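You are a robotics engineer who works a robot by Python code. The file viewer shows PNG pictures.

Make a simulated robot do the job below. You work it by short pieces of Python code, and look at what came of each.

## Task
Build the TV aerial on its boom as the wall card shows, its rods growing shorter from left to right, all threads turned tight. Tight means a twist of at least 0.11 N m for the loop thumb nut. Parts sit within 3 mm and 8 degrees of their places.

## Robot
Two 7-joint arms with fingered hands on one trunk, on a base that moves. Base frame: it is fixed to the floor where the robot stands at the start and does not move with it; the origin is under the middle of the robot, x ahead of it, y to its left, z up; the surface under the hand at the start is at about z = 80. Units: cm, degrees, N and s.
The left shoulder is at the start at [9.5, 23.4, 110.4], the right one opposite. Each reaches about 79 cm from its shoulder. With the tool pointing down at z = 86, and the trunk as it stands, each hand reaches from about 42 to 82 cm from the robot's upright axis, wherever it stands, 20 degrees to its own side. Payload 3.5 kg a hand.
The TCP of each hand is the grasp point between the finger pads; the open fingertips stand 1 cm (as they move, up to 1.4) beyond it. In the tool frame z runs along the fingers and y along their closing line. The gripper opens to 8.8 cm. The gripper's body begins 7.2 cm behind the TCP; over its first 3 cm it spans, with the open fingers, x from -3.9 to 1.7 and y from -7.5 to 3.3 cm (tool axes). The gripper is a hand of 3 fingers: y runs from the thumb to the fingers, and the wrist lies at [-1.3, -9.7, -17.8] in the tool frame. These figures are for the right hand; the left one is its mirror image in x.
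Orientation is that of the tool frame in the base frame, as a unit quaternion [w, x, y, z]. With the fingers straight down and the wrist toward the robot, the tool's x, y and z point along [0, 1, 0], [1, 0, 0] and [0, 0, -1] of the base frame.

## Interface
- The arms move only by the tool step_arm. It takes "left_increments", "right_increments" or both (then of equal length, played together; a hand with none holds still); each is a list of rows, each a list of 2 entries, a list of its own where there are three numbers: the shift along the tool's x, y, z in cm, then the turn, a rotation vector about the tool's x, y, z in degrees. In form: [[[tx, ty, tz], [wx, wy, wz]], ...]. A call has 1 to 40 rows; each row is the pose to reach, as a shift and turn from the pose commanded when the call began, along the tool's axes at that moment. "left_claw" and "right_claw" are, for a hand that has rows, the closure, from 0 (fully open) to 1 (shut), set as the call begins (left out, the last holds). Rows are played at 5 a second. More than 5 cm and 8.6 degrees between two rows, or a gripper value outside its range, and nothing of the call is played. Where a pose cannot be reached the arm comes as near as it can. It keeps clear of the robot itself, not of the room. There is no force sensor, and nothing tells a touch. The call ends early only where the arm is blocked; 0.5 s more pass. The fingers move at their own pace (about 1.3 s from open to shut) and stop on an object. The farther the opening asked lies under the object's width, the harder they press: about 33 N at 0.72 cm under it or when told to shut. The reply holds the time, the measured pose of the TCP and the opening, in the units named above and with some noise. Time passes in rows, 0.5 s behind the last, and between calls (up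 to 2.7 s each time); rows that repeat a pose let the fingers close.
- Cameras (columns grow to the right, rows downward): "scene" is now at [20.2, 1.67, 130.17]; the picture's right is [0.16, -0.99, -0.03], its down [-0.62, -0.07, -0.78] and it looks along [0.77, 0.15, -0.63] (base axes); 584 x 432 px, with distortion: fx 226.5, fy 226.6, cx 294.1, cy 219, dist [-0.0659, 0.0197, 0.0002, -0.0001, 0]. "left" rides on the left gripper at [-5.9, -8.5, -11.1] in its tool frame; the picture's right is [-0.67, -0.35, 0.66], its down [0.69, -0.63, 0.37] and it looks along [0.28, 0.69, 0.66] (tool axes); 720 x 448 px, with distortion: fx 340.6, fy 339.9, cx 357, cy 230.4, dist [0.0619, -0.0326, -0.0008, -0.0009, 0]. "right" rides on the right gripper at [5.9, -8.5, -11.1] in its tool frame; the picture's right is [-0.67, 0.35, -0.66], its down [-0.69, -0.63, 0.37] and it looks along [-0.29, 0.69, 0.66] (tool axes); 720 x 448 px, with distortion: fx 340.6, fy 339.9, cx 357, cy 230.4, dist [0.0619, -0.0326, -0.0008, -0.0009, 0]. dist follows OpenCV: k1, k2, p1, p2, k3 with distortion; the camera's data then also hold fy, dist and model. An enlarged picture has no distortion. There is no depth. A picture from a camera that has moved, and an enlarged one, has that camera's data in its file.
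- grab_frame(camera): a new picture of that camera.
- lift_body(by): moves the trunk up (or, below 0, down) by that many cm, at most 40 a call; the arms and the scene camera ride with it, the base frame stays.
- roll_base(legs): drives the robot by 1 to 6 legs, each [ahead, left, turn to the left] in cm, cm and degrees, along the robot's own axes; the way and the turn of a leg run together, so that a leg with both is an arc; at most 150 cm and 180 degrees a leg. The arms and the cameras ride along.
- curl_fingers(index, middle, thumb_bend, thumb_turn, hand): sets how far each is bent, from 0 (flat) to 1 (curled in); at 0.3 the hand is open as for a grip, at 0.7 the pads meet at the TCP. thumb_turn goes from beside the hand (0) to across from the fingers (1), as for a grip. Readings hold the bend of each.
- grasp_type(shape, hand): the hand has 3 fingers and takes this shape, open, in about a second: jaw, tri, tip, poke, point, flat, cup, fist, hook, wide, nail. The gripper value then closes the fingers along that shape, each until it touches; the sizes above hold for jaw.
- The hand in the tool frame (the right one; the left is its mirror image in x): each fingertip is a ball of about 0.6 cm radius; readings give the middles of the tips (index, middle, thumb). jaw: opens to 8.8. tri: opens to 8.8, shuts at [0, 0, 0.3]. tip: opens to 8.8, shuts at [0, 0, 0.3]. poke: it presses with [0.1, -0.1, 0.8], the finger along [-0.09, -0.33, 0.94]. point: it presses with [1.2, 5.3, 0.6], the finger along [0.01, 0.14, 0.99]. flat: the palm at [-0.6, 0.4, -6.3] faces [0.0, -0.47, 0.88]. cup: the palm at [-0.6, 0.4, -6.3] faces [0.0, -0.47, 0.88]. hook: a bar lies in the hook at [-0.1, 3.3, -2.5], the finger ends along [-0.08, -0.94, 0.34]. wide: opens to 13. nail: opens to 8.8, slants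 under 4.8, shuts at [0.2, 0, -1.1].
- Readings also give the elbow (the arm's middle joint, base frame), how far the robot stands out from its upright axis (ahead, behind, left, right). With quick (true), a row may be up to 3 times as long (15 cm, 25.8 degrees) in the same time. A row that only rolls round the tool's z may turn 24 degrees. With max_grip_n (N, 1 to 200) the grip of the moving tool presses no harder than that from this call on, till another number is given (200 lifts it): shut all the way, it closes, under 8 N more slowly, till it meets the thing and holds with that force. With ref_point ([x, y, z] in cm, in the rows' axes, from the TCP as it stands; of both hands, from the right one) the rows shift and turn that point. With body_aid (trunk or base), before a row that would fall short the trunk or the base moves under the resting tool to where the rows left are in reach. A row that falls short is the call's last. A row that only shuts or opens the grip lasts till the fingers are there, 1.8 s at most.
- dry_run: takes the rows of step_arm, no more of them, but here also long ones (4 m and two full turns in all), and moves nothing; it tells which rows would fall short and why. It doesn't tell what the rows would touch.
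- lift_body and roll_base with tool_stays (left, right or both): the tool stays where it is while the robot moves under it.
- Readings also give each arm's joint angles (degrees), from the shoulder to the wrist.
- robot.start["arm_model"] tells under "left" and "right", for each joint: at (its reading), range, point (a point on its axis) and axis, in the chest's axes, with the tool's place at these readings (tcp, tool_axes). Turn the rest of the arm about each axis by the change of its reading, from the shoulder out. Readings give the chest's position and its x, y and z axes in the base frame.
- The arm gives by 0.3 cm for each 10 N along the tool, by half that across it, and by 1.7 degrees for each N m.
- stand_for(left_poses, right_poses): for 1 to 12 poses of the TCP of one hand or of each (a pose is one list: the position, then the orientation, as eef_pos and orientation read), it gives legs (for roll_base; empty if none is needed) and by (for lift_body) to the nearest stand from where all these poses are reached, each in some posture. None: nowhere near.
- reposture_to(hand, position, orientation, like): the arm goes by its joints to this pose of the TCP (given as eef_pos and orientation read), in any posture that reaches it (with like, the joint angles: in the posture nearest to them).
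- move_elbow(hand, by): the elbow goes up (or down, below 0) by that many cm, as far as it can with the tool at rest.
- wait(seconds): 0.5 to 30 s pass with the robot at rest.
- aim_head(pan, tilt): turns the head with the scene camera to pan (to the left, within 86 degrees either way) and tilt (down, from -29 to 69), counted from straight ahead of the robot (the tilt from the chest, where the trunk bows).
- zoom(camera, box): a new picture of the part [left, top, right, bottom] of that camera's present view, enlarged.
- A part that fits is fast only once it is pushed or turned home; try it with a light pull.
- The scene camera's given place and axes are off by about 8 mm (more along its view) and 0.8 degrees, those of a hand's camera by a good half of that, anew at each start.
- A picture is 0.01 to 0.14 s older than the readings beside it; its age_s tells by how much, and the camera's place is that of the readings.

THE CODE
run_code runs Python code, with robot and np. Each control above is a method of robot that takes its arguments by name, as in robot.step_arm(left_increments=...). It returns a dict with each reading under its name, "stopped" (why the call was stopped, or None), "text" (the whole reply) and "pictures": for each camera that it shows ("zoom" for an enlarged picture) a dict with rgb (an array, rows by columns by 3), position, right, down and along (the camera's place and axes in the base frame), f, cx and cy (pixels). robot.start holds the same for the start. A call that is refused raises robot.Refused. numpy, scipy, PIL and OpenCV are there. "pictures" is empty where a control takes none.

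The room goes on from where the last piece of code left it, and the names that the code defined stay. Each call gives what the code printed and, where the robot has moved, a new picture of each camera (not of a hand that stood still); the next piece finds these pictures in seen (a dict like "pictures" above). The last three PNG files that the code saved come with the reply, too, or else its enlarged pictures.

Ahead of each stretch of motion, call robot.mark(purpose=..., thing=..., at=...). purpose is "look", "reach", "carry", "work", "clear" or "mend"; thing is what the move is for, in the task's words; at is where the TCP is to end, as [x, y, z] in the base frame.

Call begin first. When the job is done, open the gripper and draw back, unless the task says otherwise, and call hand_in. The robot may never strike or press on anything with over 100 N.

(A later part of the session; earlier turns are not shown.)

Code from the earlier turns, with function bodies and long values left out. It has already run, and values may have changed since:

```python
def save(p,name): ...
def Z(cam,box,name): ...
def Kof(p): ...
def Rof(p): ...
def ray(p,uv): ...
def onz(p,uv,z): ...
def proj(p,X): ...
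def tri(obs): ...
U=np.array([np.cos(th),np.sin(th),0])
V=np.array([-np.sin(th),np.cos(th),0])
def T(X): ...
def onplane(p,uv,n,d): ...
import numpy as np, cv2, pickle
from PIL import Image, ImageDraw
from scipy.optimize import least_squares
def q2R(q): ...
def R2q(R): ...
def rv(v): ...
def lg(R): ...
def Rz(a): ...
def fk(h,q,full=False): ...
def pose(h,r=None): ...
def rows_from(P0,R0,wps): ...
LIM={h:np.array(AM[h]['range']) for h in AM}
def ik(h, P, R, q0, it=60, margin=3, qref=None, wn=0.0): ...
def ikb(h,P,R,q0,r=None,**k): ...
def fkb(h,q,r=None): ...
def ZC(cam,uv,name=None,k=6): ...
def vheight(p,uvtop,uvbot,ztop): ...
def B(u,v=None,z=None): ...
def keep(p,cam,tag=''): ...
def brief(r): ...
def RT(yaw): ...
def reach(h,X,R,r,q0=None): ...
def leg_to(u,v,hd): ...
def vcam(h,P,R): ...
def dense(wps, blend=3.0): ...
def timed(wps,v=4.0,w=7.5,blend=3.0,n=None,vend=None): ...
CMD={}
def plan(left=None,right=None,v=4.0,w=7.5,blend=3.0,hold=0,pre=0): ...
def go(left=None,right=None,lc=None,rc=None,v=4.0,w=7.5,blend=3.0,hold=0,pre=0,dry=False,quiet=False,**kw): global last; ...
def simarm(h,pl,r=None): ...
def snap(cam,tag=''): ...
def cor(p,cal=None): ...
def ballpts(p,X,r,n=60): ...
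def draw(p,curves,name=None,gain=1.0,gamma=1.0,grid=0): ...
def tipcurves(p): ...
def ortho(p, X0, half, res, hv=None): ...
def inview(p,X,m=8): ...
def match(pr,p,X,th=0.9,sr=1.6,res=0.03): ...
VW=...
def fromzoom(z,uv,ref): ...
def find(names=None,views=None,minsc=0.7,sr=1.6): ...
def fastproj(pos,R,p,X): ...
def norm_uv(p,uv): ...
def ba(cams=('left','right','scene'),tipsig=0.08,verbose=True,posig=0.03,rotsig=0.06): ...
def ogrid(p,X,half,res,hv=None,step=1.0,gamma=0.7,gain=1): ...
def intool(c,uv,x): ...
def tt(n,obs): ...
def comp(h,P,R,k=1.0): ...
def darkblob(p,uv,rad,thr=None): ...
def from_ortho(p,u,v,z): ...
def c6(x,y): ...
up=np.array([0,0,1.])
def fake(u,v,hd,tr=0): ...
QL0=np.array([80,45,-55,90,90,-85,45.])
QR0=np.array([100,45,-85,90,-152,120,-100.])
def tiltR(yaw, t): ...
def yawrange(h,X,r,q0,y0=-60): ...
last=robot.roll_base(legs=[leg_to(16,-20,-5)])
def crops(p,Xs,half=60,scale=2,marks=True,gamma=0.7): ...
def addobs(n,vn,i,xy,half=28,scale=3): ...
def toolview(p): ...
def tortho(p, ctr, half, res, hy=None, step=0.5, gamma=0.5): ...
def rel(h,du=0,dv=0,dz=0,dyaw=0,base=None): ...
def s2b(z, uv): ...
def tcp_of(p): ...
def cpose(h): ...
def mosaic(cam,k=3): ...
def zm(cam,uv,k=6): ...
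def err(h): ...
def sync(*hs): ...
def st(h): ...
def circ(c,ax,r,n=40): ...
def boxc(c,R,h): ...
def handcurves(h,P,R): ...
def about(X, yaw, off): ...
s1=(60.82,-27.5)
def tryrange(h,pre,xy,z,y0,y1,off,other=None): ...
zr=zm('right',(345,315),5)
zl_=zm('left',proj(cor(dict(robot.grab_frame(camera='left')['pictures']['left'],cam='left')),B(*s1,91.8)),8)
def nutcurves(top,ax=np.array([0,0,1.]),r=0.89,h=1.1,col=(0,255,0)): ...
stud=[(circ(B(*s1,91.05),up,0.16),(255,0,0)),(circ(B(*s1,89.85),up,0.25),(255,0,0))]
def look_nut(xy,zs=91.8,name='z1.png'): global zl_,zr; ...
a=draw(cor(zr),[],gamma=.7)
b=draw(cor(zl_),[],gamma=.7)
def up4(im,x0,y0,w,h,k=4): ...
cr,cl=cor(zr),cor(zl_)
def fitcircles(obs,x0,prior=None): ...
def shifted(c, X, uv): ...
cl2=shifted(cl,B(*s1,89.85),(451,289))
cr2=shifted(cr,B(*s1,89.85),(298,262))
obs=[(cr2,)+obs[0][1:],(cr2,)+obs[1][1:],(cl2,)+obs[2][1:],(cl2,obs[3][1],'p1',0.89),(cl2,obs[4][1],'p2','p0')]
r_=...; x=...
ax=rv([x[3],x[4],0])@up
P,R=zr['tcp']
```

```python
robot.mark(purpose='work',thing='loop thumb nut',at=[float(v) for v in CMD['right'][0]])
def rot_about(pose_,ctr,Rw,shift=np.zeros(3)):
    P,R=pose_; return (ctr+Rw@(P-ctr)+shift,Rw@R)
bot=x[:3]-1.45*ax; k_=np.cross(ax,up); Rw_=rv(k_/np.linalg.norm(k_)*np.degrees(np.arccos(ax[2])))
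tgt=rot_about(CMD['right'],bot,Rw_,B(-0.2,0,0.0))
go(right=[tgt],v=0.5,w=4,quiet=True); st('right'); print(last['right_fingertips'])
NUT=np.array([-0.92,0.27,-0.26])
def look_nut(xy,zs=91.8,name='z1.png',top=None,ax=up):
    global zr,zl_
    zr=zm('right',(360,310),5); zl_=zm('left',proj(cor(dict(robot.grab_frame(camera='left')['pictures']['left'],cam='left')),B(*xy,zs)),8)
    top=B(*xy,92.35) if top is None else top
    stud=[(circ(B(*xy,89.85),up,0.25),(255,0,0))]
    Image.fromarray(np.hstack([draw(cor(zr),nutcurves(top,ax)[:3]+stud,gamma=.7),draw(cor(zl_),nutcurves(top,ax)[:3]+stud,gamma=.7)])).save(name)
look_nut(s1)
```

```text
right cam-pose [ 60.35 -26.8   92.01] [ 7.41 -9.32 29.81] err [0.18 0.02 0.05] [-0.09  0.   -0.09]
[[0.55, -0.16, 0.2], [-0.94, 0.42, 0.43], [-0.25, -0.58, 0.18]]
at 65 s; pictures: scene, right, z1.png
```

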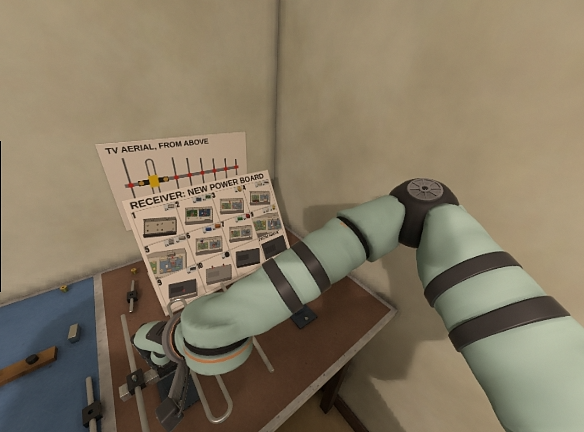

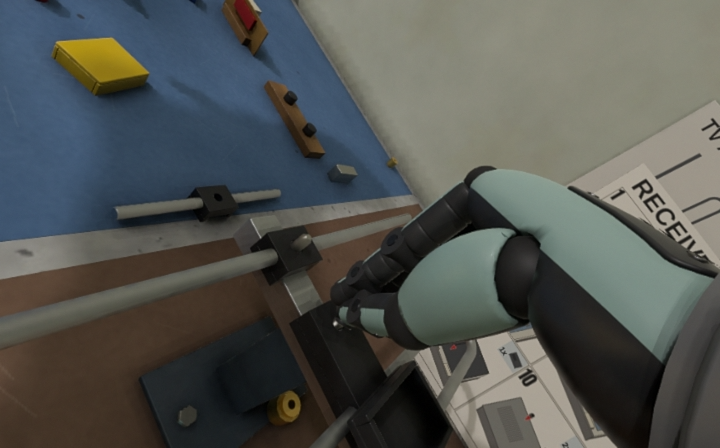

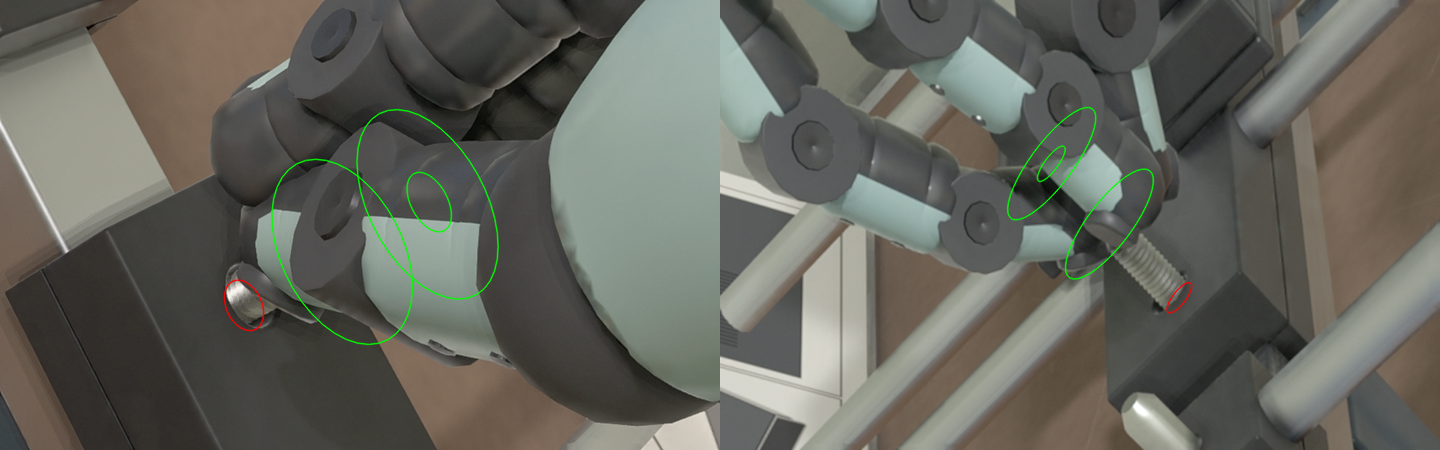

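```python
zr=zm('right',(285,407),6); draw(zr,[],'z1.png',gamma=.7,grid=50)
X=onz(cor(dict(seen['right'],cam='right')),(289,405),81.4); print(T(X))
Lp=dict(robot.grab_frame(camera='left')['pictures']['left'],cam='left')
zl_=zm('left',proj(cor(Lp),X),5); draw(zl_,[],'z2.png',gamma=.7,grid=50)
zs=zm('scene',proj(cor(VW['SE']),X)/3,5); draw(zs,[],'z3.png',gamma=.7,grid=50)
```

```text
[ 62.8  -30.39  81.4 ]
at 65 s; pictures: z1.png, z2.png, z3.png
```

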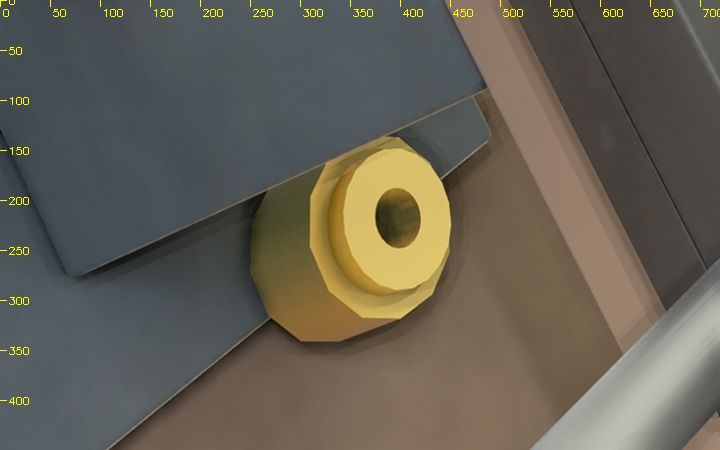

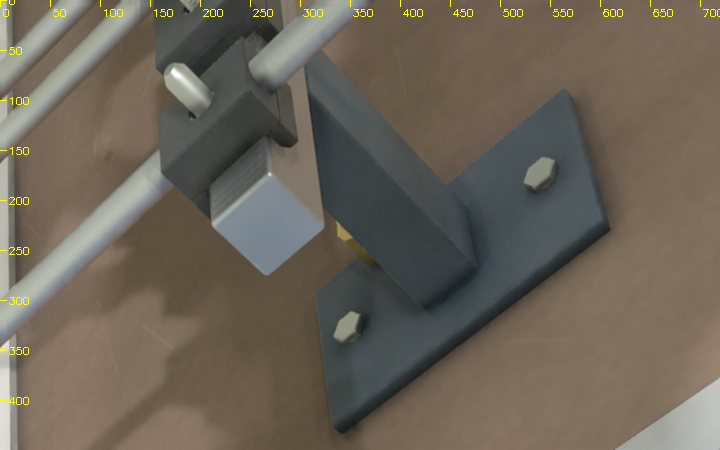

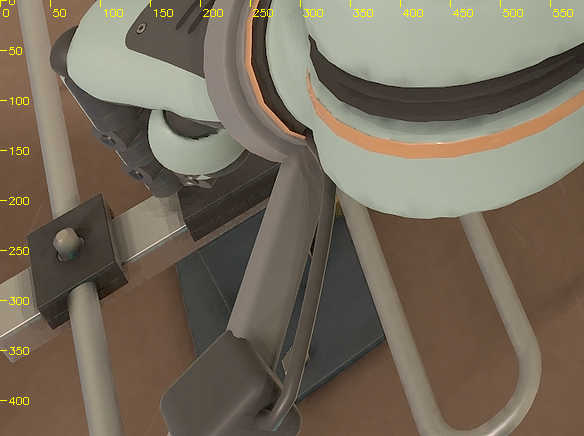

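```python
cr=cor(zr)
obs=[(cr,[(397,149),(360,163),(343,210),(360,268),(400,290),(437,267),(450,222),(436,170)],0,'p0'),(cr,[(396,188),(376,215),(400,248),(420,220)],0,'p1'),
     (cr,[(327,160),(312,195),(311,245),(328,290),(362,318),(400,318),(432,294)],'p2',0.89),(cr,[(251,215),(251,265),(269,312),(302,341),(338,341)],'p3',0.89)]
x,r_=fitcircles(obs,np.r_[X,0,0,0.7,0.28,0.3,1.45],prior=lambda x:[(x[8]-1.42)*1]); ax=rv([x[3],x[4],0])@up
print(T(x[:3]),T(ax),np.degrees(np.arccos(ax[2])),x[5:],r_.round(2),'ctr',T(x[:3]-0.85*ax))
cl=cor(zl_)
print('foot',[T(onz(cl,uv,80.4)) for uv in [(568,90),(609,222),(338,427),(316,293)]],'post',[T(onz(cl,uv,80.4)) for uv in [(475,266),(428,307)]],T(onz(cr,(75,275),80.4)),T(onz(cr,(490,132),80.4)))
print('boom end',[T(onplane(cl,uv,V,-20.8)) for uv in [(270,172),(211,222),(267,274),(324,226)]])
VW['RJ']=mosaic('right'); Image.fromarray(draw(VW['RJ'],[],gamma=.7)[600:1344,350:1400]).save('z1.png')
Image.fromarray(np.hstack([draw(cr,nutcurves(x[:3]-1.42*ax,-ax),gamma=.7),draw(cl,nutcurves(x[:3]-1.42*ax,-ax),gamma=.7)])).save('z2.png')
```

```text
[ 62.43 -30.45  81.95] [-0.02 -0.    1.  ] 1.1778497043674236 [0.66 0.28 0.28 1.41] [-0.01  0.01  0.   -0.    0.   -0.01 -0.01  0.01  0.   -0.01  0.01 -0.    0.   -0.01 -0.01  0.01  0.01  0.   -0.    0.02 -0.02 -0.02  0.01  0.01
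 -0.01] ctr [ 62.44 -30.44  81.1 ]
foot [array([ 56.3 , -30.51,  80.4 ]), array([ 56.22, -24.47,  80.4 ]), array([ 65.13, -24.55,  80.4 ]), array([ 65.32, -30.69,  80.4 ])] post [array([ 60.06, -26.62,  80.4 ]), array([ 61.69, -26.46,  80.4 ])] [ 59.99 -29.19  80.4 ] [ 65.21 -30.62  80.4 ]
boom end [array([ 59.99, -20.8 ,  88.95]), array([ 61.71, -20.8 ,  88.99]), array([ 61.71, -20.8 ,  87.21]), array([ 59.99, -20.8 ,  87.2 ])]
at 65 s; pictures: z1.png, z2.png
```

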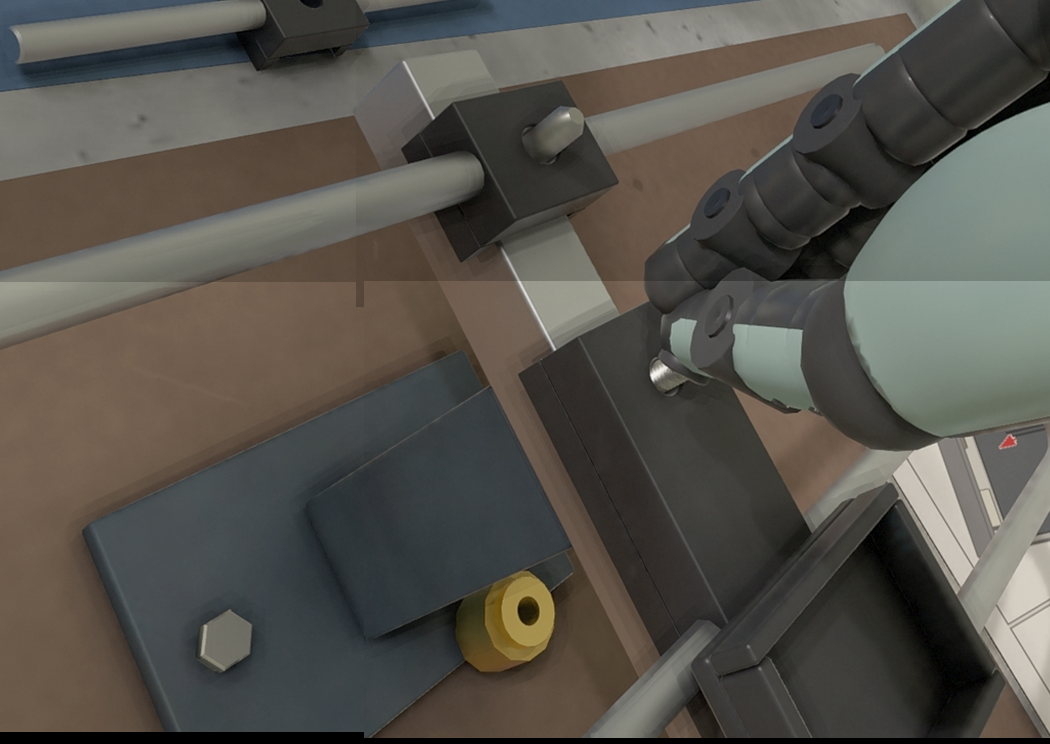

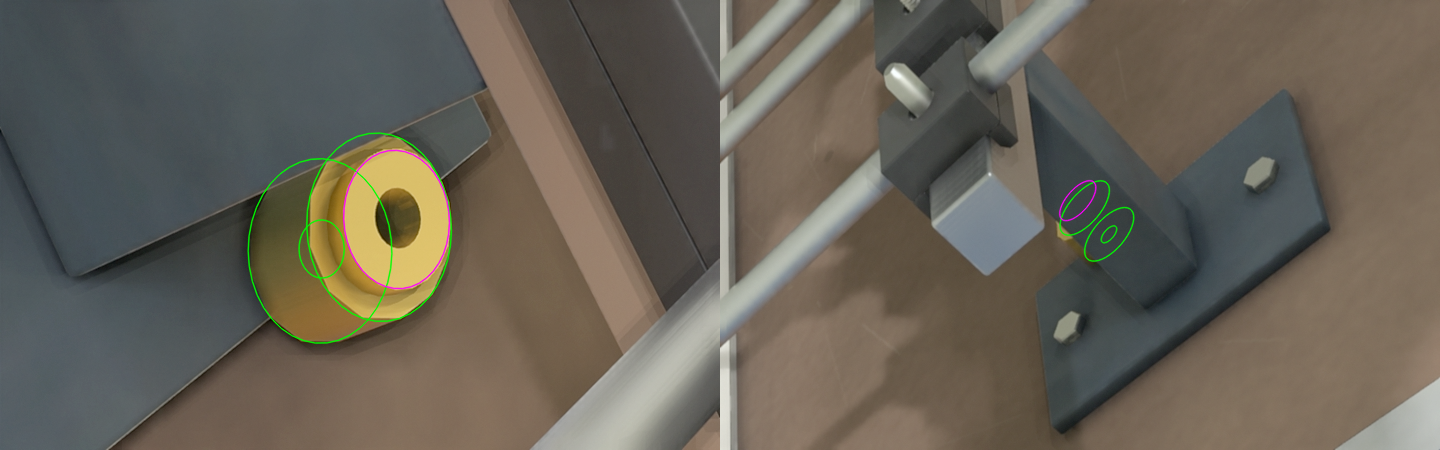

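```python
def hand_spheres(h,w=3.0,tipshape=False):
    y=w/2+0.6; S=[]
    def cap(a,b,ra,rb,n=4,name=''):
        for t in np.linspace(0,1,n): S.append((np.array(a)*(1-t)+np.array(b)*t,ra*(1-t)+rb*t,name))
    xi=0.1 if tipshape else 0.5
    for nm,x0,x1 in (('index',xi,1.0),('middle',-0.9,-1.3)):
        if tipshape and nm=='middle' and tipshape!='with': 
            cap((-1.3,3.0,-3.3),(x1,2.4,-6.7),0.85,1.05,4,nm); continue
        cap((x0,y,0.3),(x0,y+0.55,-0.95),0.6,0.75,3,nm+'tip'); cap((x0,y+0.55,-0.95),((x0+x1)/2,min(y+1.2,0.75*y+1.9),-2.8),0.75,0.85,4,nm); cap(((x0+x1)/2,min(y+1.2,0.75*y+1.9),-2.8),(x1,2.4,-6.7),0.85,1.05,5,nm)
    cap((0,-y,0.25),(0,-y-0.9,-1.7),0.62,0.85,3,'thumbtip'); cap((0,-y-0.9,-1.7),(-0.3,-2.5-0.45*y,-4.5),0.85,1.1,4,'thumb'); cap((-0.3,-2.5-0.45*y,-4.5),(-0.4,-2.6,-7),1.3,1.8,3,'thenar')
    for xx in (0.2,-1.0): cap((xx,1.7,-7.6),(xx-0.7,-3,-10),1.5,2.0,5,'palm')
    ax=np.array([0,.6,.8]); c0=np.array([-1.27,-6.37,-13.39])
    for d in (2.6,1.0):
        for p in circ(c0+d*ax,ax,2.4,13)[:-1]: S.append((p,0.95,'flange'))
    S.append((c0-0.8*ax,3.6,'neck')); S.append((c0-5.5*ax,6.5,'wrist'))
    cam=np.array([5.9,-8.45,-11.1])-1.4*np.array([-.29,.69,.66]); S.append((cam,2.0,'camera')); cap(cam,c0+1*ax,0.9,0.9,6,'bracket')
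    C=np.array([s[0] for s in S]); 
    if h=='left': C[:,0]*=-1
    return C,np.array([s[1] for s in S]),[s[2] for s in S]
def sd_box(X,lo,hi):
    c=(np.array(lo)+hi)/2; hh=(np.array(hi)-lo)/2; q=np.abs(X-c)-hh; return np.linalg.norm(np.maximum(q,0),axis=1)+np.minimum(q.max(1),0)
def sd_cap(X,a,b,r):
    a=np.array(a,float);b=np.array(b,float); t=np.clip((X-a)@(b-a)/((b-a)@(b-a)),0,1); return np.linalg.norm(X-a-t[:,None]*(b-a),axis=1)-r
def sd_card(X):
    a=np.array([78.8,0,80.]); d=np.array([14.6,0,26.3]); L=np.linalg.norm(d); d/=L; n=np.array([d[2],0,-d[0]])
    Y=np.c_[(X-a)@d,X[:,1],(X-a)@n]; return sd_box(Y,(0,-72.5,-0.1),(L,-29.1,0.4))
SU=60.83; STUD={0:-23.22,1:-27.5,2:-37.88,3:-42.75,4:-49.15,5:-55.66,6:-62.13,7:-68.55,8:-74.87}
OB={'table':lambda X:sd_box(X,(43.5,-83,76),(107,150,80)),'boom':lambda X:sd_box(X,(59.95,-77,87.1),(61.72,-20.8,88.9)),
 'postL':lambda X:sd_box(X,(59.95,-29.2,80),(61.72,-26.4,87.2)),'footL':lambda X:sd_box(X,(56.2,-30.65,80),(65.3,-24.5,80.45)),'boltL':lambda X:sd_cap(X,(64.1,-27.6,80.2),(64.1,-27.6,80.3),0.55),
 'postR':lambda X:sd_box(X,(59.95,-60.1,80),(61.72,-57.3,87.2)),'footR':lambda X:sd_box(X,(56.2,-61.75,80),(65.3,-55.7,80.75)),
 'card':sd_card,'cardbase':lambda X:sd_box(X,(78.8,-72.5,80),(98.5,-29,80.35)),'backwall':lambda X:107.0-X[:,0],'rightwall':lambda X:X[:,1]+82.8,
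 'studs':lambda X:np.min([sd_cap(X,(SU,v,88.9),(SU,v,90.8),0.33) for v in STUD.values()],0)}
def addrod(name,i,L):
    v=STUD[i]; OB[name]=lambda X:np.minimum(sd_cap(X,(SU-L/2,v,89.37),(SU+L/2,v,89.37),0.47),sd_box(X,(SU-1.35,v-1.1,88.3),(SU+1.35,v+1.1,89.9)))
addrod('rod1',0,30.3); addrod('rodd',3,24)
def sd_loop(X): return np.min([sd_cap(X,(SU-13,v,89.37),(SU+13,v,89.37),0.42) for v in (-31.15,-34.25)]+[sd_box(X,(SU-1.35,-39.05,88.3),(SU+1.35,-26.3,89.9)),sd_box(X,(SU-2.4,-34.5,89.9),(SU+2.4,-30.9,91.1))],0)
OB['loop']=sd_loop
TM=np.array([U,V,up])
def clearance(h,P,R,w=3.0,tipshape=False,skip=(),skipparts=(),elbow=None,top=3):
    C,r,nm=hand_spheres(h,w,tipshape) if (h,w,tipshape) not in HS else HS[(h,w,tipshape)]; HS[(h,w,tipshape)]=(C,r,nm)
    X=(P+C@R.T)@TM.T; r=r.copy(); nm=list(nm)
    if elbow is not None:
        wr=X[nm.index('wrist')]; t=np.linspace(0.25,1,6)[:,None]; X=np.vstack([X,wr*(1-t)+np.array(elbow)*t]); r=np.r_[r,[4.8]*5,6.0]; nm+=['forearm']*5+['elbow']
    m=np.array([n not in skipparts for n in nm]); out=[]
    for k,f in OB.items():
        if k in skip: continue
        d=np.where(m,f(X)-r,99); i=int(np.argmin(d)); out.append((round(float(d[i]),2),k,nm[i]))
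    return sorted(out)[:top]
HS={}
def RTL(yaw,lean=0,pitch=0):
    # lean>0: the hand leans toward its +x side; pitch>0: the wrist rises
    return RT(yaw)@rv([0,-lean,0])@rv([pitch,0,0])
print(T(RTL(-90,30)[:,2]),T(RTL(0,0,20)[:,2]))
nAc=np.array([62.45,-30.44,81.2]); res=[]
for h in ('left','right'):
  for yaw in range(-160,-80,5):
    for lean in range(15,61,5):
        R=RTL(yaw,lean); P=B(nAc)-R@np.array([0,0,0.25])
        c=clearance(h,P,R,2.7,True,skip=('loop','table','footL'),top=3); res.append((c[0][0],h,yaw,lean,c))
for h in ('left','right'):
    for r_ in sorted([x for x in res if x[1]==h],key=lambda x:-x[0])[:8]: print(r_)
```

```text
[-0.5   0.   -0.87] [-0.34 -0.   -0.94]
(0.57, 'left', -105, 25, [(0.57, 'boltL', 'thumbtip'), (0.61, 'postL', 'thumbtip'), (0.67, 'rod1', 'wrist')])
(0.5, 'left', -130, 40, [(0.5, 'boltL', 'thumbtip'), (0.67, 'boom', 'index'), (0.74, 'card', 'wrist')])
(0.47, 'left', -110, 25, [(0.47, 'boom', 'index'), (0.5, 'boltL', 'thumbtip'), (0.76, 'rod1', 'wrist')])
(0.45, 'left', -125, 35, [(0.45, 'boltL', 'thumbtip'), (0.54, 'boom', 'index'), (1.23, 'postL', 'thumbtip')])
(0.45, 'left', -125, 40, [(0.45, 'boltL', 'thumbtip'), (0.74, 'card', 'wrist'), (0.98, 'boom', 'index')])
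(0.44, 'left', -120, 35, [(0.44, 'boltL', 'thumbtip'), (0.55, 'rod1', 'wrist'), (0.84, 'boom', 'index')])
(0.41, 'left', -120, 40, [(0.41, 'rod1', 'wrist'), (0.44, 'boltL', 'thumbtip'), (0.88, 'card', 'wrist')])
(0.39, 'left', -120, 30, [(0.39, 'boom', 'index'), (0.44, 'boltL', 'thumbtip'), (0.89, 'rod1', 'wrist')])
(0.5, 'right', -130, 45, [(0.5, 'boltL', 'thumbtip'), (0.73, 'card', 'camera'), (0.75, 'boom', 'middle')])
(0.48, 'right', -110, 35, [(0.48, 'rod1', 'wrist'), (0.5, 'boltL', 'thumbtip'), (0.78, 'postL', 'thumbtip')])
(0.46, 'right', -135, 45, [(0.46, 'boom', 'middle'), (0.57, 'boltL', 'thumbtip'), (0.88, 'card', 'camera')])
(0.46, 'right', -115, 35, [(0.46, 'boltL', 'thumbtip'), (0.75, 'boom', 'middle'), (0.75, 'rod1', 'wrist')])
(0.45, 'right', -125, 40, [(0.45, 'boltL', 'thumbtip'), (0.62, 'boom', 'middle'), (1.23, 'postL', 'thumbtip')])
(0.45, 'right', -125, 45, [(0.45, 'boltL', 'thumbtip'), (0.69, 'card', 'camera'), (1.06, 'boom', 'middle')])
(0.44, 'right', -120, 35, [(0.44, 'boltL', 'thumbtip'), (0.47, 'boom', 'middle'), (1.09, 'postL', 'thumbtip')])
(0.44, 'right', -120, 40, [(0.44, 'boltL', 'thumbtip'), (0.73, 'rod1', 'wrist'), (0.91, 'boom', 'middle')])
at 65 s; pictures: none, as the robot has not moved
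```

```python
RN=RTL(-125,37); PN=B(nAc)-RN@np.array([0,0,0.25])
def along(P,R,d): return (P-R[:,2]*d,R)
Rhold=(B(50,-52,103),RT(-90))
Lw=[(B(66,-10,101),RTL(-100,15)),(PN+B(5.5,-2,13),RN),(PN+B(3.5,-1.5,4),RN),(PN,RN)]
a={'left_increments':rows_from(*CMD['left'],[CMD['left']]*2+Lw),'right_increments':rows_from(*CMD['right'],[(B(60.8,-32.8,96),RT(-90))]+[Rhold]*5)}
print(robot.dry_run(**a)['text'])
def checkpath(h,wps,w=3.0,tipshape=False,skip=(),skipparts=(),every=1,v=2.0,start=None,q0=None,**k):
    q=np.array(last[h+'_joint angles'] if q0 is None else q0); worst={}
    for i,(P,R) in enumerate(timed([start or CMD[h]]+list(wps),v,5,**k)):
        q,a,b=ikb(h,P,R,q); e=T(fkb(h,q)[2][3])
        if a+b>0.5: print('  ik short',i,a,b,q.round(0))
        for d,o,n in clearance(h,P,R,w,tipshape,skip,skipparts,elbow=e,top=6):
            if d<worst.get(o,(3,))[0]: worst[o]=(d,n,i,T(P).round(1).tolist())
    print(h,'end q',q.round(0),'elbow',e.round(0),sorted([(v[0],k,v[1],v[2]) for k,v in worst.items()])); return q
checkpath('left',Lw,2.7,True,skip=('loop',))
```

```text
left hand would fall short: row 4 (row 4: joint 5 at its end (1 is at the shoulder); short by 9.5 cm and 14.0 degrees; another posture of the arm reaches the last pose; with body_aid the robot looks for a place from which the rows are in reach)
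left fingertips at the last pose, as now bent (base frame): [[67.1, -15.1, 81.3], [68.1, -15.4, 80.3], [69.0, -11.0, 81.0]]
right fingertips at the last pose, as now bent (base frame): [[62.2, -37.2, 102.7], [61.0, -37.8, 102.6], [61.5, -37.0, 102.8]]
  ik short 17 0.40001120239940224 1.3623577155817341 [  71.   46.  -29.   79.  161. -136.   19.]
  ik short 18 0.8823396542032065 2.1742783646798056 [  73.   42.  -30.   74.  161. -138.   18.]
  ik short 19 2.005058350355673 5.292857743542755 [  81.   47.  -50.   69.  161. -120.   -0.]
  ik short 20 1.3340849785337667 5.437034904011497 [  74.   25.  -16.   64.  161. -161.   35.]
  ik short 21 1.2109883783489603 4.899576280348439 [  78.   23.  -19.   55.  161. -161.   31.]
  ik short 22 1.0829137138950342 4.188437528623616 [  83.   19.  -23.   43.  161. -161.   25.]
  ik short 23 0.8577981278787022 2.699239407344995 [  89.   16.  -27.   29.  161. -161.   16.]
  ik short 24 0.34831848313969 0.34182991908722116 [  97.   10.  -33.    5.  161. -161.    1.]
  ik short 25 0.24664250664559934 0.6077176380859749 [  95.    9.  -32.    5.  158. -159.   -2.]
  ik short 26 0.3312557856860054 0.8291293260585175 [  94.    8.  -32.    5.  153. -155.   -6.]
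  ik short 27 0.5150235819529726 1.305609557822127 [  92.    8.  -30.    5.  148. -152.  -10.]
  ik short 28 0.8154969851369404 2.086931254749724 [  90.    7.  -26.    5.  142. -151.  -12.]
  ik short 29 1.3382350483288472 3.4374727585448137 [  88.    6.  -21.    5.  135. -151.  -13.]
  ik short 30 1.7229831021945905 4.4404567469301375 [  87.    5.  -14.    5.  129. -151.  -14.]
  ik short 31 1.8533003554413296 4.782443000383667 [  86.    4.  -10.    5.  124. -151.  -14.]
left end q [  86.    4.  -10.    5.  124. -151.  -14.] elbow [ 57. -17. 103.] [(0.13, 'footL', 'thumbtip', 31), (0.45, 'boltL', 'thumbtip', 31), (0.58, 'table', 'thumbtip', 31), (0.72, 'boom', 'index', 31), (0.75, 'card', 'wrist', 28), (1.23, 'postL', 'thumbtip', 31), (1.41, 'rod1', 'wrist', 31)]
at 65 s; pictures: scene
```

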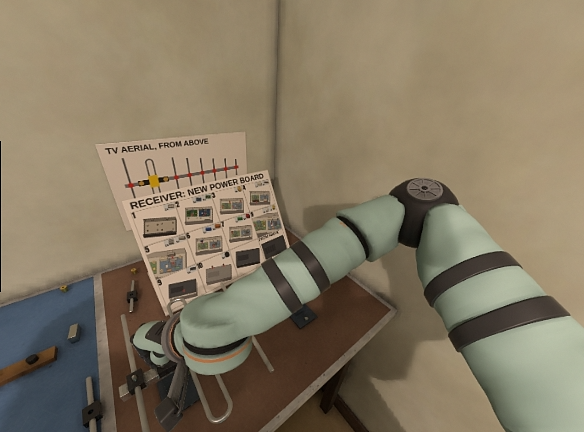

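```python
def bestik(h,P,R,r=None,seeds=None):
    best=None
    base=QL0 if h=='left' else QR0
    for dj1,dj3 in ((0,0),(25,-35),(45,-60),(-10,20)):
        q0=base.copy(); q0[0]+=dj1; q0[2]+=dj3
        P0,R0,_=fkb(h,q0,r); w=lg(R@R0.T); q=q0
        for s in np.linspace(0,1,5)[1:]: q,a,b=ikb(h,P0+(P-P0)*s,rv(w*s)@R0,q,r=r,it=20)
        if a+b>0.3: continue
        m=np.minimum(q-LIM[h][:,0],LIM[h][:,1]-q).min()
        if best is None or m>best[0]: best=(round(m),q.round(0),T(fkb(h,q,r)[2][3]).round(0))
    return best
for stand in [None,(22,-22,-5),(22,-28,-5),(22,-15,10)]:
    r=fake(*stand) if stand else None; print(stand)
    for h,yaw,lean in [('left',-105,25),('left',-110,27),('left',-120,33),('left',-125,37),('right',-110,35),('right',-125,42)]:
        R=RTL(yaw,lean); P=B(nAc)-R@np.array([0,0,0.25]); print('  ',h,yaw,lean,bestik(h,P,R,r))
```

```text
None
   left -105 25 (36, array([  61.,   34.,  -41.,   80.,  128., -101.,   -2.]), array([58.,  1., 94.]))
   left -110 27 (31, array([  63.,   32.,  -42.,   75.,  133., -106.,   -4.]), array([59., -1., 95.]))
   left -120 33 (18, array([  69.,   27.,  -46.,   60.,  146., -120.,   -7.]), array([59., -5., 97.]))
   left -125 37 (11, array([  73.,   23.,  -49.,   50.,  153., -129.,   -7.]), array([59., -8., 98.]))
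   right -110 35 None
   right -125 42 None
(22, -22, -5)
   left -105 25 (40, array([ 53.,  40., -41.,  99., 124., -95.,   6.]), array([63.,  3., 93.]))
   left -110 27 (35, array([  56.,   38.,  -42.,   95.,  129., -100.,    3.]), array([64.,  2., 93.]))
   left -120 33 (23, array([  61.,   34.,  -46.,   84.,  141., -111.,    0.]), array([65., -1., 94.]))
   left -125 37 (16, array([  64.,   32.,  -49.,   77.,  148., -118.,    0.]), array([65., -4., 95.]))
   right -110 35 (11, array([ 108.,  -12., -118.,   31., -112.,  153., -110.]), array([ 52., -39., 107.]))
   right -125 42 None
(22, -28, -5)
   left -105 25 (36, array([ 47.,  49., -37., 106., 128., -96.,   3.]), array([62.,  3., 93.]))
   left -110 27 (31, array([  49.,   47.,  -39.,  102.,  133., -101.,    1.]), array([62.,  1., 94.]))
   left -120 33 (19, array([  55.,   44.,  -44.,   93.,  145., -112.,   -1.]), array([64., -2., 94.]))
   left -125 37 (13, array([  59.,   41.,  -48.,   87.,  151., -119.,   -0.]), array([65., -4., 95.]))
   right -110 35 None
   right -125 42 None
(22, -15, 10)
   left -105 25 (35, array([ 76.,  12., -56.,  66., 126., -92.,  -5.]), array([60.,  2., 97.]))
   left -110 27 (32, array([ 78.,   9., -57.,  59., 132., -98.,  -9.]), array([60.,  0., 98.]))
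   left -120 33 (21, array([  82.,   -2.,  -50.,   37.,  140., -119.,  -13.]), array([58., -6., 99.]))
   left -125 37 None
   right -110 35 (28, array([ 100.,   31., -102.,   77., -112.,  136.,  -76.]), array([ 59., -45., 110.]))
   right -125 42 (26, array([  95.,   34.,  -99.,   71., -104.,  138.,  -74.]), array([ 59., -47., 108.]))
at 65 s; pictures: none, as the robot has not moved
```

```python
RN=RTL(-107,26); PN=B(nAc)-RN@np.array([0,0,0.25])
Lw=[(B(66,-12,101),RTL(-98,15)),(PN+B(6,-1.5,14),RN),(PN+B(3.5,-1,5),RN),along(PN,RN,2.0),(PN,RN)]
checkpath('left',Lw,2.8,True,skip=('loop',))
a={'left_increments':rows_from(*CMD['left'],[CMD['left']]*2+Lw),'right_increments':rows_from(*CMD['right'],[(B(60.8,-32.8,96),RT(-90))]+[Rhold]*6)}
print(robot.dry_run(**a)['text'])
Rw=[rel('right',0,0,2.5),(B(60.9,-31,96),RT(-45)),(B(60.9,-32.84,94.5),RT(-90)),(B(60.9,-32.84,92.6),RT(-90))]
checkpath('right',Rw,5.0)
```

```text
left end q [ 76.  44. -69.  78. 144. -81. -18.] elbow [ 61.   2. 102.] [(0.13, 'footL', 'thumbtip', 31), (0.5, 'boltL', 'thumbtip', 31), (0.54, 'rod1', 'wrist', 31), (0.58, 'table', 'thumbtip', 31), (0.69, 'postL', 'thumbtip', 31), (0.72, 'boom', 'index', 30)]
every row is in reach
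left fingertips at the last pose, as now bent (base frame): [[67.7, -15.3, 81.2], [68.9, -15.4, 80.5], [68.3, -10.9, 81.0]]
right fingertips at the last pose, as now bent (base frame): [[62.2, -37.2, 102.7], [61.0, -37.8, 102.6], [61.5, -37.0, 102.8]]
right end q [ 125.   15. -101.   82. -121.  123.  -67.] elbow [ 45. -46. 121.] [(1.09, 'loop', 'thumbtip', 27), (1.59, 'studs', 'indextip', 27), (2.42, 'rod1', 'indextip', 0), (2.8, 'boom', 'indextip', 27)]
at 65 s; pictures: scene
```

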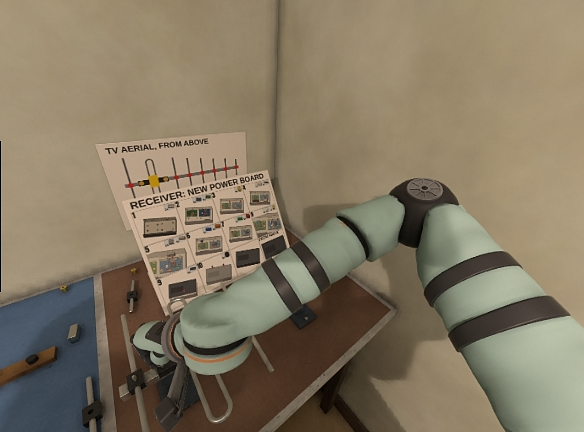

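```python
robot.mark(purpose='mend',thing='loop, to free the dropped thumb nut',at=[float(v) for v in B(60.9,-32.84,91)])
go(right=Rw,rc=0.455,hold=1,quiet=True,max_grip_n=40); st('right'); print(last['right_fingertips'])
zr=zm('right',(335,305),3); Image.fromarray(ogrid(cor(zr),B(60.83,-32.7,91.08),3,0.01,step=.5,gamma=.5)).save('z1.png')
last=robot.grasp_type(shape='tip',hand='left'); print(last['left_fingertips'],last['left_gripper_width'],last['left_bend'])
```

```text
right cam-pose [ 61.19 -32.97  92.46] [ -0.15  -0.03 -89.89] err [ 0.29 -0.13 -0.14] [-0.11  0.08  0.11]
[[0.47, 2.93, 0.26], [-0.88, 2.93, 0.39], [-0.06, -3.16, 0.18]]
[[0.03, 4.87, 0.18], [0.77, -0.3, -3.82], [0.05, -4.89, 0.16]] 8.36 [0.31, 0.92, 0.33, 0.98]
at 70 s; pictures: scene, right, left, z1.png
```

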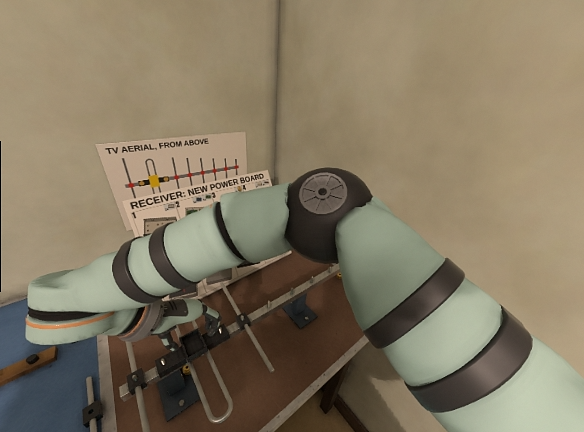

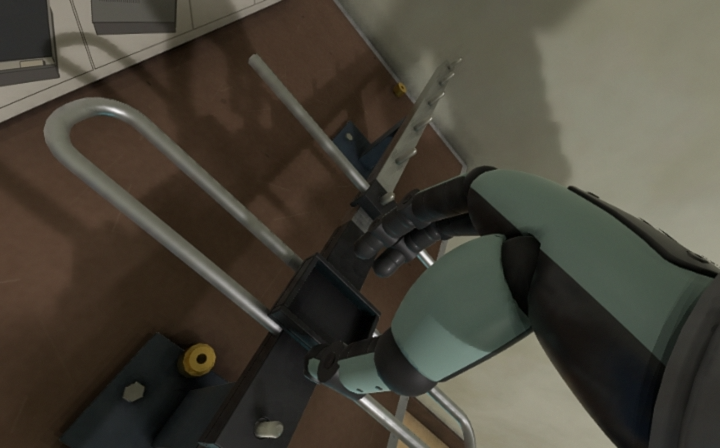

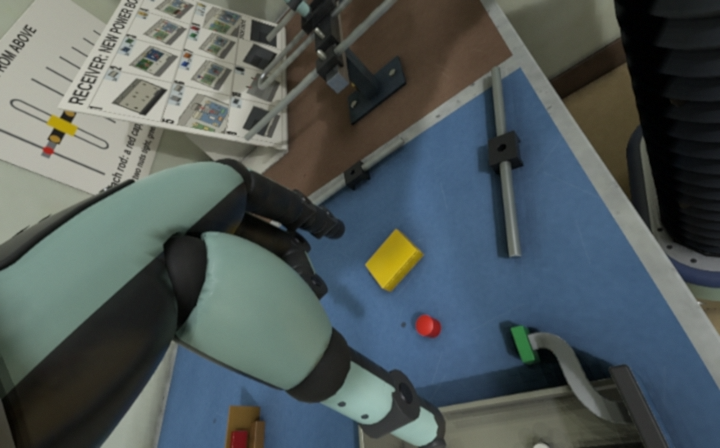

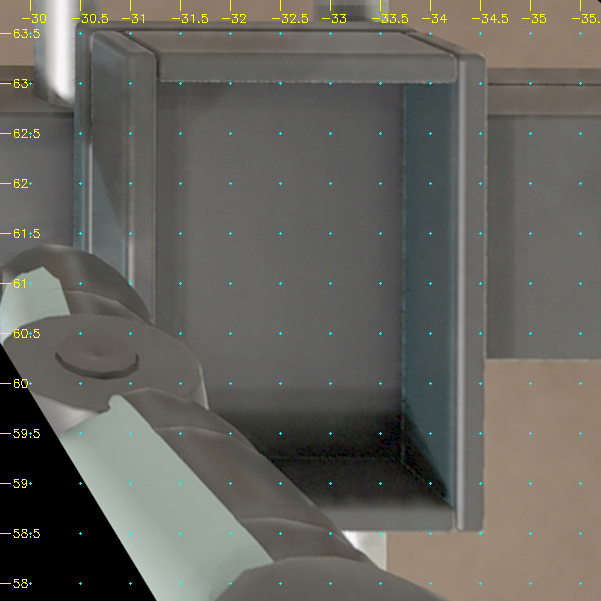

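```python
zn2=zm('right',(198,360),6); Image.fromarray(ogrid(cor(zn2),B(62.45,-30.44,81.9),2,0.008,step=.5)).save('z1.png')
def cl_(w): return 1-w/8.8
go(right=[rel('right',-0.18,0.07,-1.5)],v=0.8,quiet=True); st('right')
go(right=[CMD['right']],rc=cl_(3.1),hold=1,quiet=True); st('right'); print(last['right_fingertips'],last['right_gripper_width'])
LOOP0=mosaic('right'); LOOP0pose=CMD['right']
```

```text
right cam-pose [ 60.92 -32.87  91.07] [ -0.08   0.03 -89.81] err [ 0.2  -0.1  -0.03] [-0.03  0.06  0.19]
right cam-pose [ 60.92 -32.88  91.07] [ -0.1    0.02 -89.83] err [ 0.2  -0.11 -0.03] [-0.05  0.08  0.17]
[[0.54, 2.17, 0.31], [-0.92, 2.17, 0.44], [0.1, -2.33, 0.32]] 3.11
at 73 s; pictures: scene, right, z1.png
```

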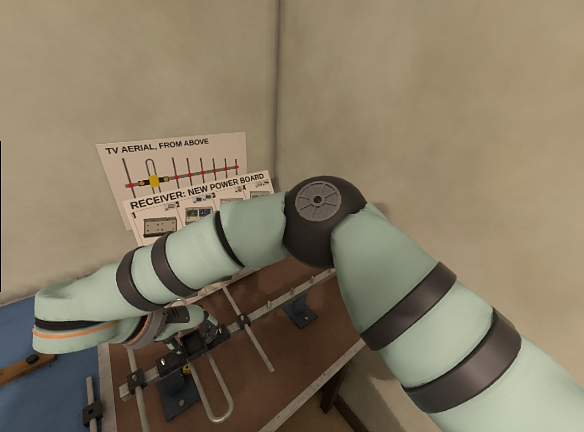

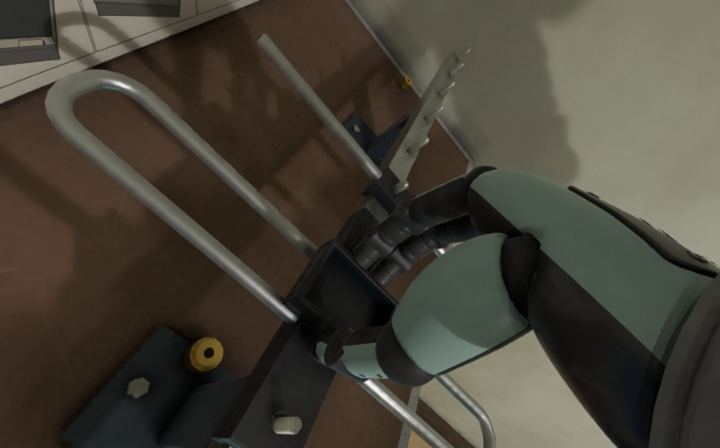

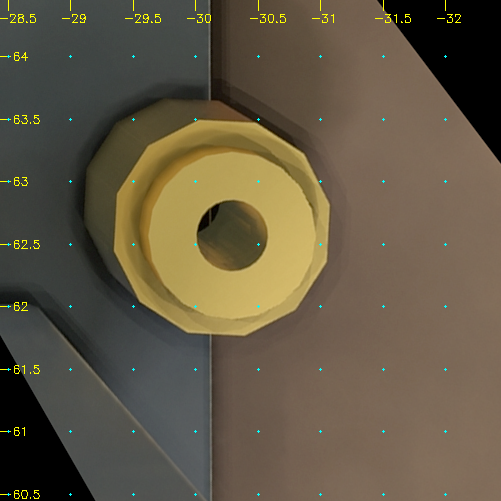

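```python
go(right=[rel('right',0,0,3.4)],rc=cl_(2.79),pre=2,v=0.9,quiet=True); st('right'); print(last['right_fingertips'])
nAc=np.array([62.5,-30.38,81.22]); PN=B(nAc)-RN@np.array([0,0,0.27])
Rhold=(B(52,-56,102),RT(-90))
Lw=[(B(64,-6,100),RTL(-92,10)),(PN+B(6,0,15),RN),(PN+B(3.5,-1,5),RN),along(PN,RN,3.2)]
pl=go(left=Lw,right=[rel('right',-1,-4,4),Rhold,Rhold],dry=True)
```

```text
right cam-pose [ 60.78 -32.77  94.41] [ -0.1    0.04 -89.87] err [ 0.06 -0.   -0.09] [-0.04  0.09  0.13]
[[0.54, 2.11, 0.31], [-0.84, 2.21, 0.27], [0.07, -2.21, 0.22]]
rows 16 every row is in reach
left fingertips at the last pose, as now bent (base frame): [[69.6, -18.0, 84.0], [72.3, -12.9, 87.3], [70.0, -8.1, 84.1]]
right fingertips at the last pose, as now bent (base frame): [[65.7, -42.6, 101.7], [64.4, -43.0, 101.7], [64.1, -38.5, 101.8]]
at 75 s; pictures: scene, right
```

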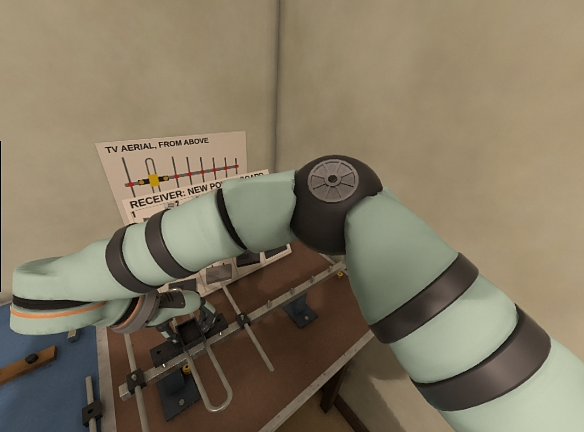

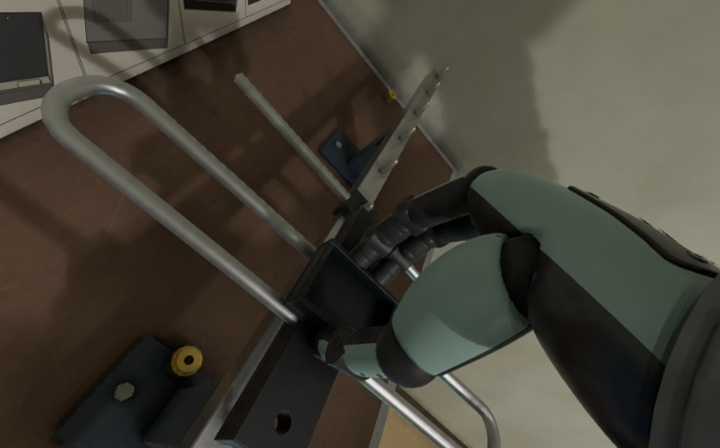

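```python
robot.mark(purpose='mend',thing='dropped loop thumb nut',at=[float(v) for v in PN])
go(left=[(B(66,-10,101),RTL(-96,13))],right=[rel('right',-1,-4,4),Rhold],lc=cl_(3.0),quiet=True)
Lw=[(PN+B(6,-0.5,14),RN),(PN+B(3.5,-1,5),RN),along(PN,RN,3.0)]
checkpath('left',Lw,3.0,True,skip=('loop',))
go(left=Lw,v=3,hold=1,quiet=True); st('left'); print(last['left_fingertips'],last['left_gripper_width'],last['left_joint angles'],T(last['left_elbow']),last['stopped'])
zl_=zm('left',(385,315),3.5); draw(cor(zl_),tipcurves(cor(zl_))+nutcurves(B(62.5,-30.38,80.5),-up),'z1.png',gamma=.7)
```

```text
left end q [ 78.  44. -66.  77. 146. -86. -15.] elbow [ 62.   1. 103.] [(1.05, 'boom', 'index', 18), (2.04, 'postL', 'thumbtip', 18), (2.65, 'boltL', 'thumbtip', 18), (2.74, 'rod1', 'flange', 18), (2.86, 'footL', 'thumbtip', 18)]
left cam-pose [ 63.84 -30.9   83.93] [ -23.58   18.77 -104.59] err [-0.03 -0.1  -0.22] [0.08 0.03 0.31]
[[0.03, 2.14, 0.39], [0.79, -0.27, -3.85], [-0.05, -2.2, 0.29]] 2.98 [73.8, 42.3, -58.9, 78.0, 141.7, -89.6, -10.6] [ 61.23   1.35 100.91] None
at 82 s; pictures: scene, right, left, z1.png
```

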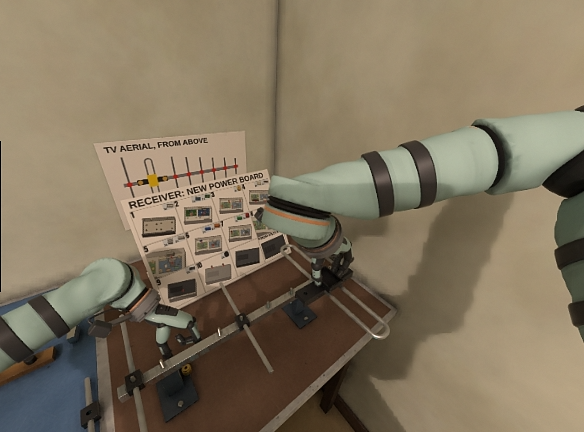

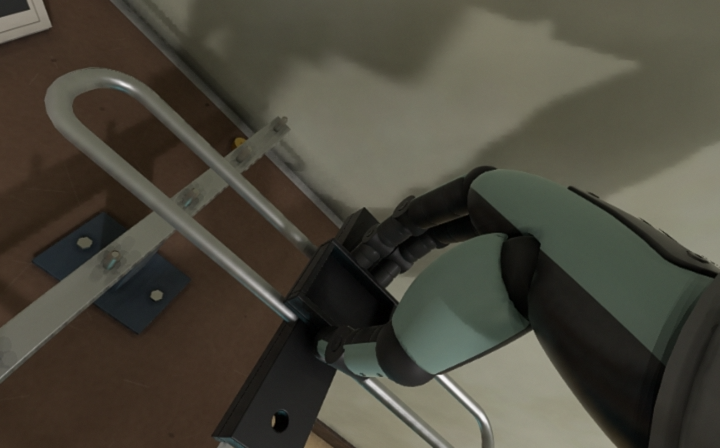

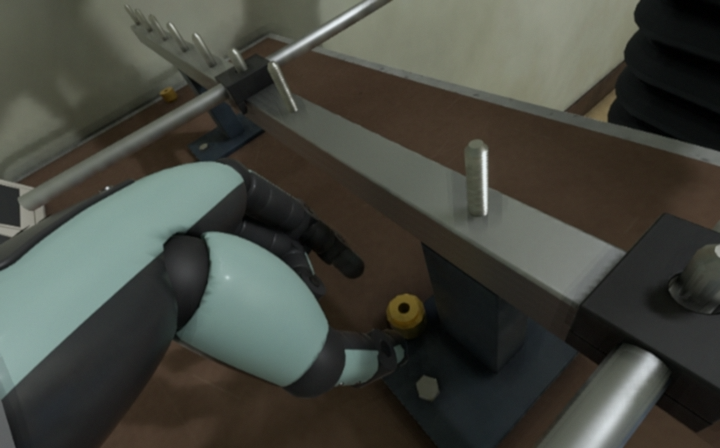

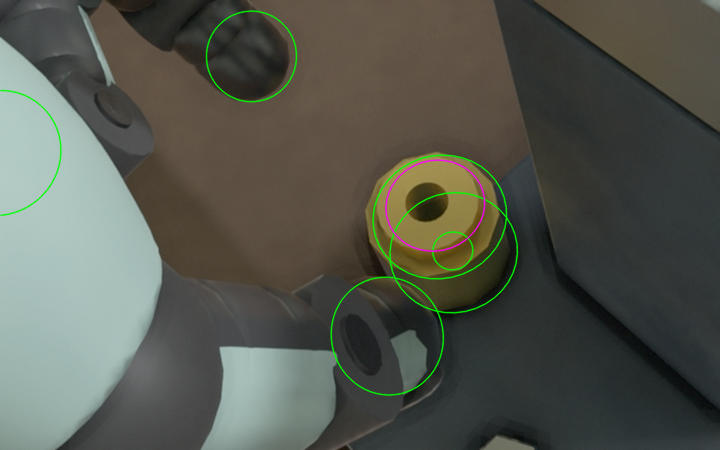

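```python
X=onz(cor(zl_),(426,202),81.92); print(T(X))
nAc=np.array([T(X)[0],T(X)[1],81.2]); PN=B(nAc)-RN@np.array([0,-0.03,0.33])
go(left=[comp('left',PN,RN,0.7)],v=0.8,hold=1,quiet=True); st('left'); print(T(PN),last['left_fingertips'])
P,R=cpose('left'); print([T(P+R@np.array(t)) for t in last['left_fingertips']])
zl_=zm('left',(365,305),4.5); draw(cor(zl_),tipcurves(cor(zl_))+nutcurves(B(nAc[0],nAc[1],80.5),-up),'z1.png',gamma=.7)
zs=zm('scene',proj(cor(VW['SE']),B(nAc))/3,7); draw(zs,[],'z2.png',gamma=.7)
```

```text
[ 62.56 -30.47  81.92]
left cam-pose [ 62.83 -30.41  81.54] [ -23.52   18.97 -105.13] err [ 0.12  0.06 -0.11] [ 0.18  0.08 -0.03]
[ 62.69 -30.54  81.5 ] [[0.03, 2.14, 0.39], [0.79, -0.27, -3.85], [-0.03, -2.03, 0.31]]
[array([ 62.06, -32.41,  81.17]), array([ 65.2 , -30.87,  84.65]), array([ 63.28, -28.43,  81.28])]
at 83 s; pictures: scene, left, z1.png, z2.png
```

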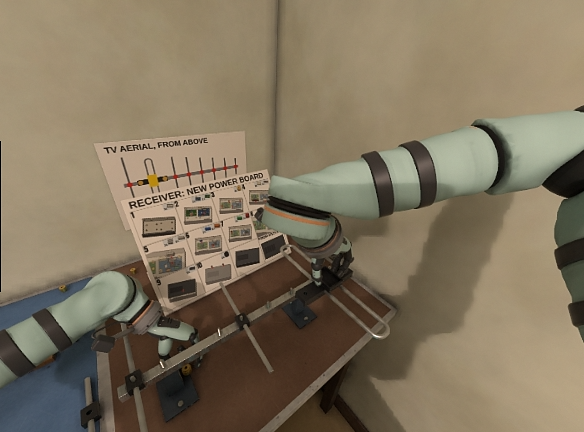

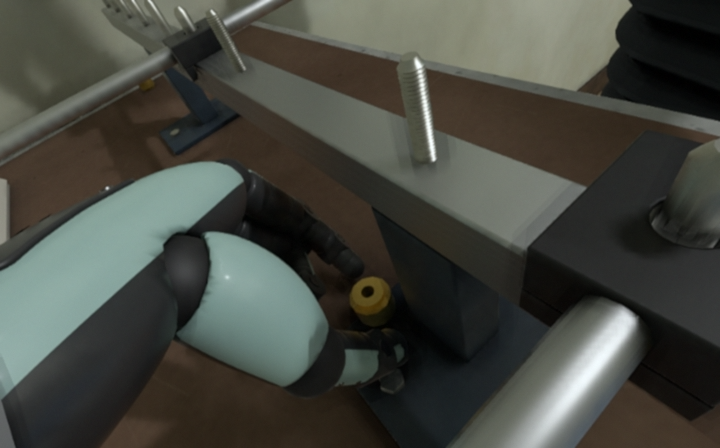

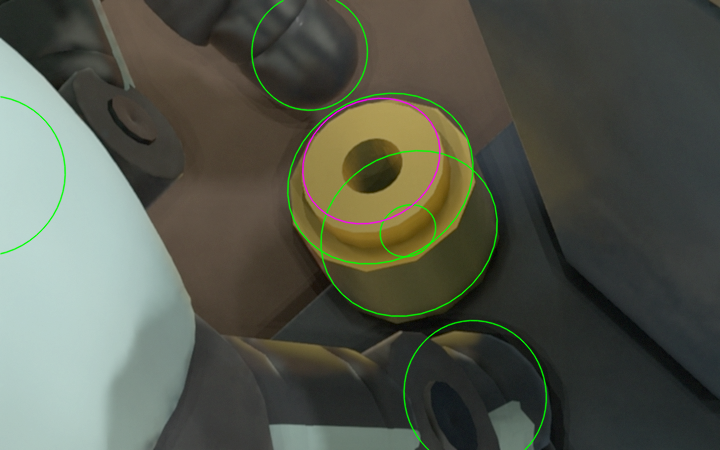

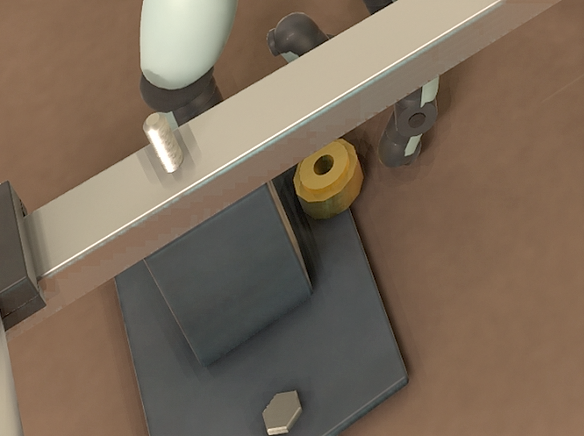

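```python
go(left=[rel('left',-0.1,0.02,-0.05)],lc=cl_(1.3),pre=0,hold=3,quiet=True,max_grip_n=10); st('left'); print(last['left_fingertips'],last['left_gripper_width'])
P,R=cpose('left'); print([T(P+R@np.array(t)) for t in last['left_fingertips']])
zl_=zm('left',(365,305),4.5); draw(cor(zl_),tipcurves(cor(zl_))+nutcurves(B(nAc[0],nAc[1],80.5),-up),'z1.png',gamma=.7)
zs=zm('scene',proj(cor(VW['SE']),B(nAc))/3,7); draw(zs,[],'z2.png',gamma=.7)
```

```text
left cam-pose [ 62.73 -30.42  81.54] [ -23.46   19.   -105.03] err [ 0.12  0.03 -0.07] [0.25 0.06 0.05]
[[-0.11, 1.2, 0.39], [0.66, -0.34, -4.55], [-0.08, -1.43, 0.29]] 1.29
[array([ 62.12, -31.49,  81.23]), array([ 65.31, -30.87,  85.34]), array([ 62.97, -29.  ,  81.32])]
at 85 s; pictures: scene, left, z1.png, z2.png
```

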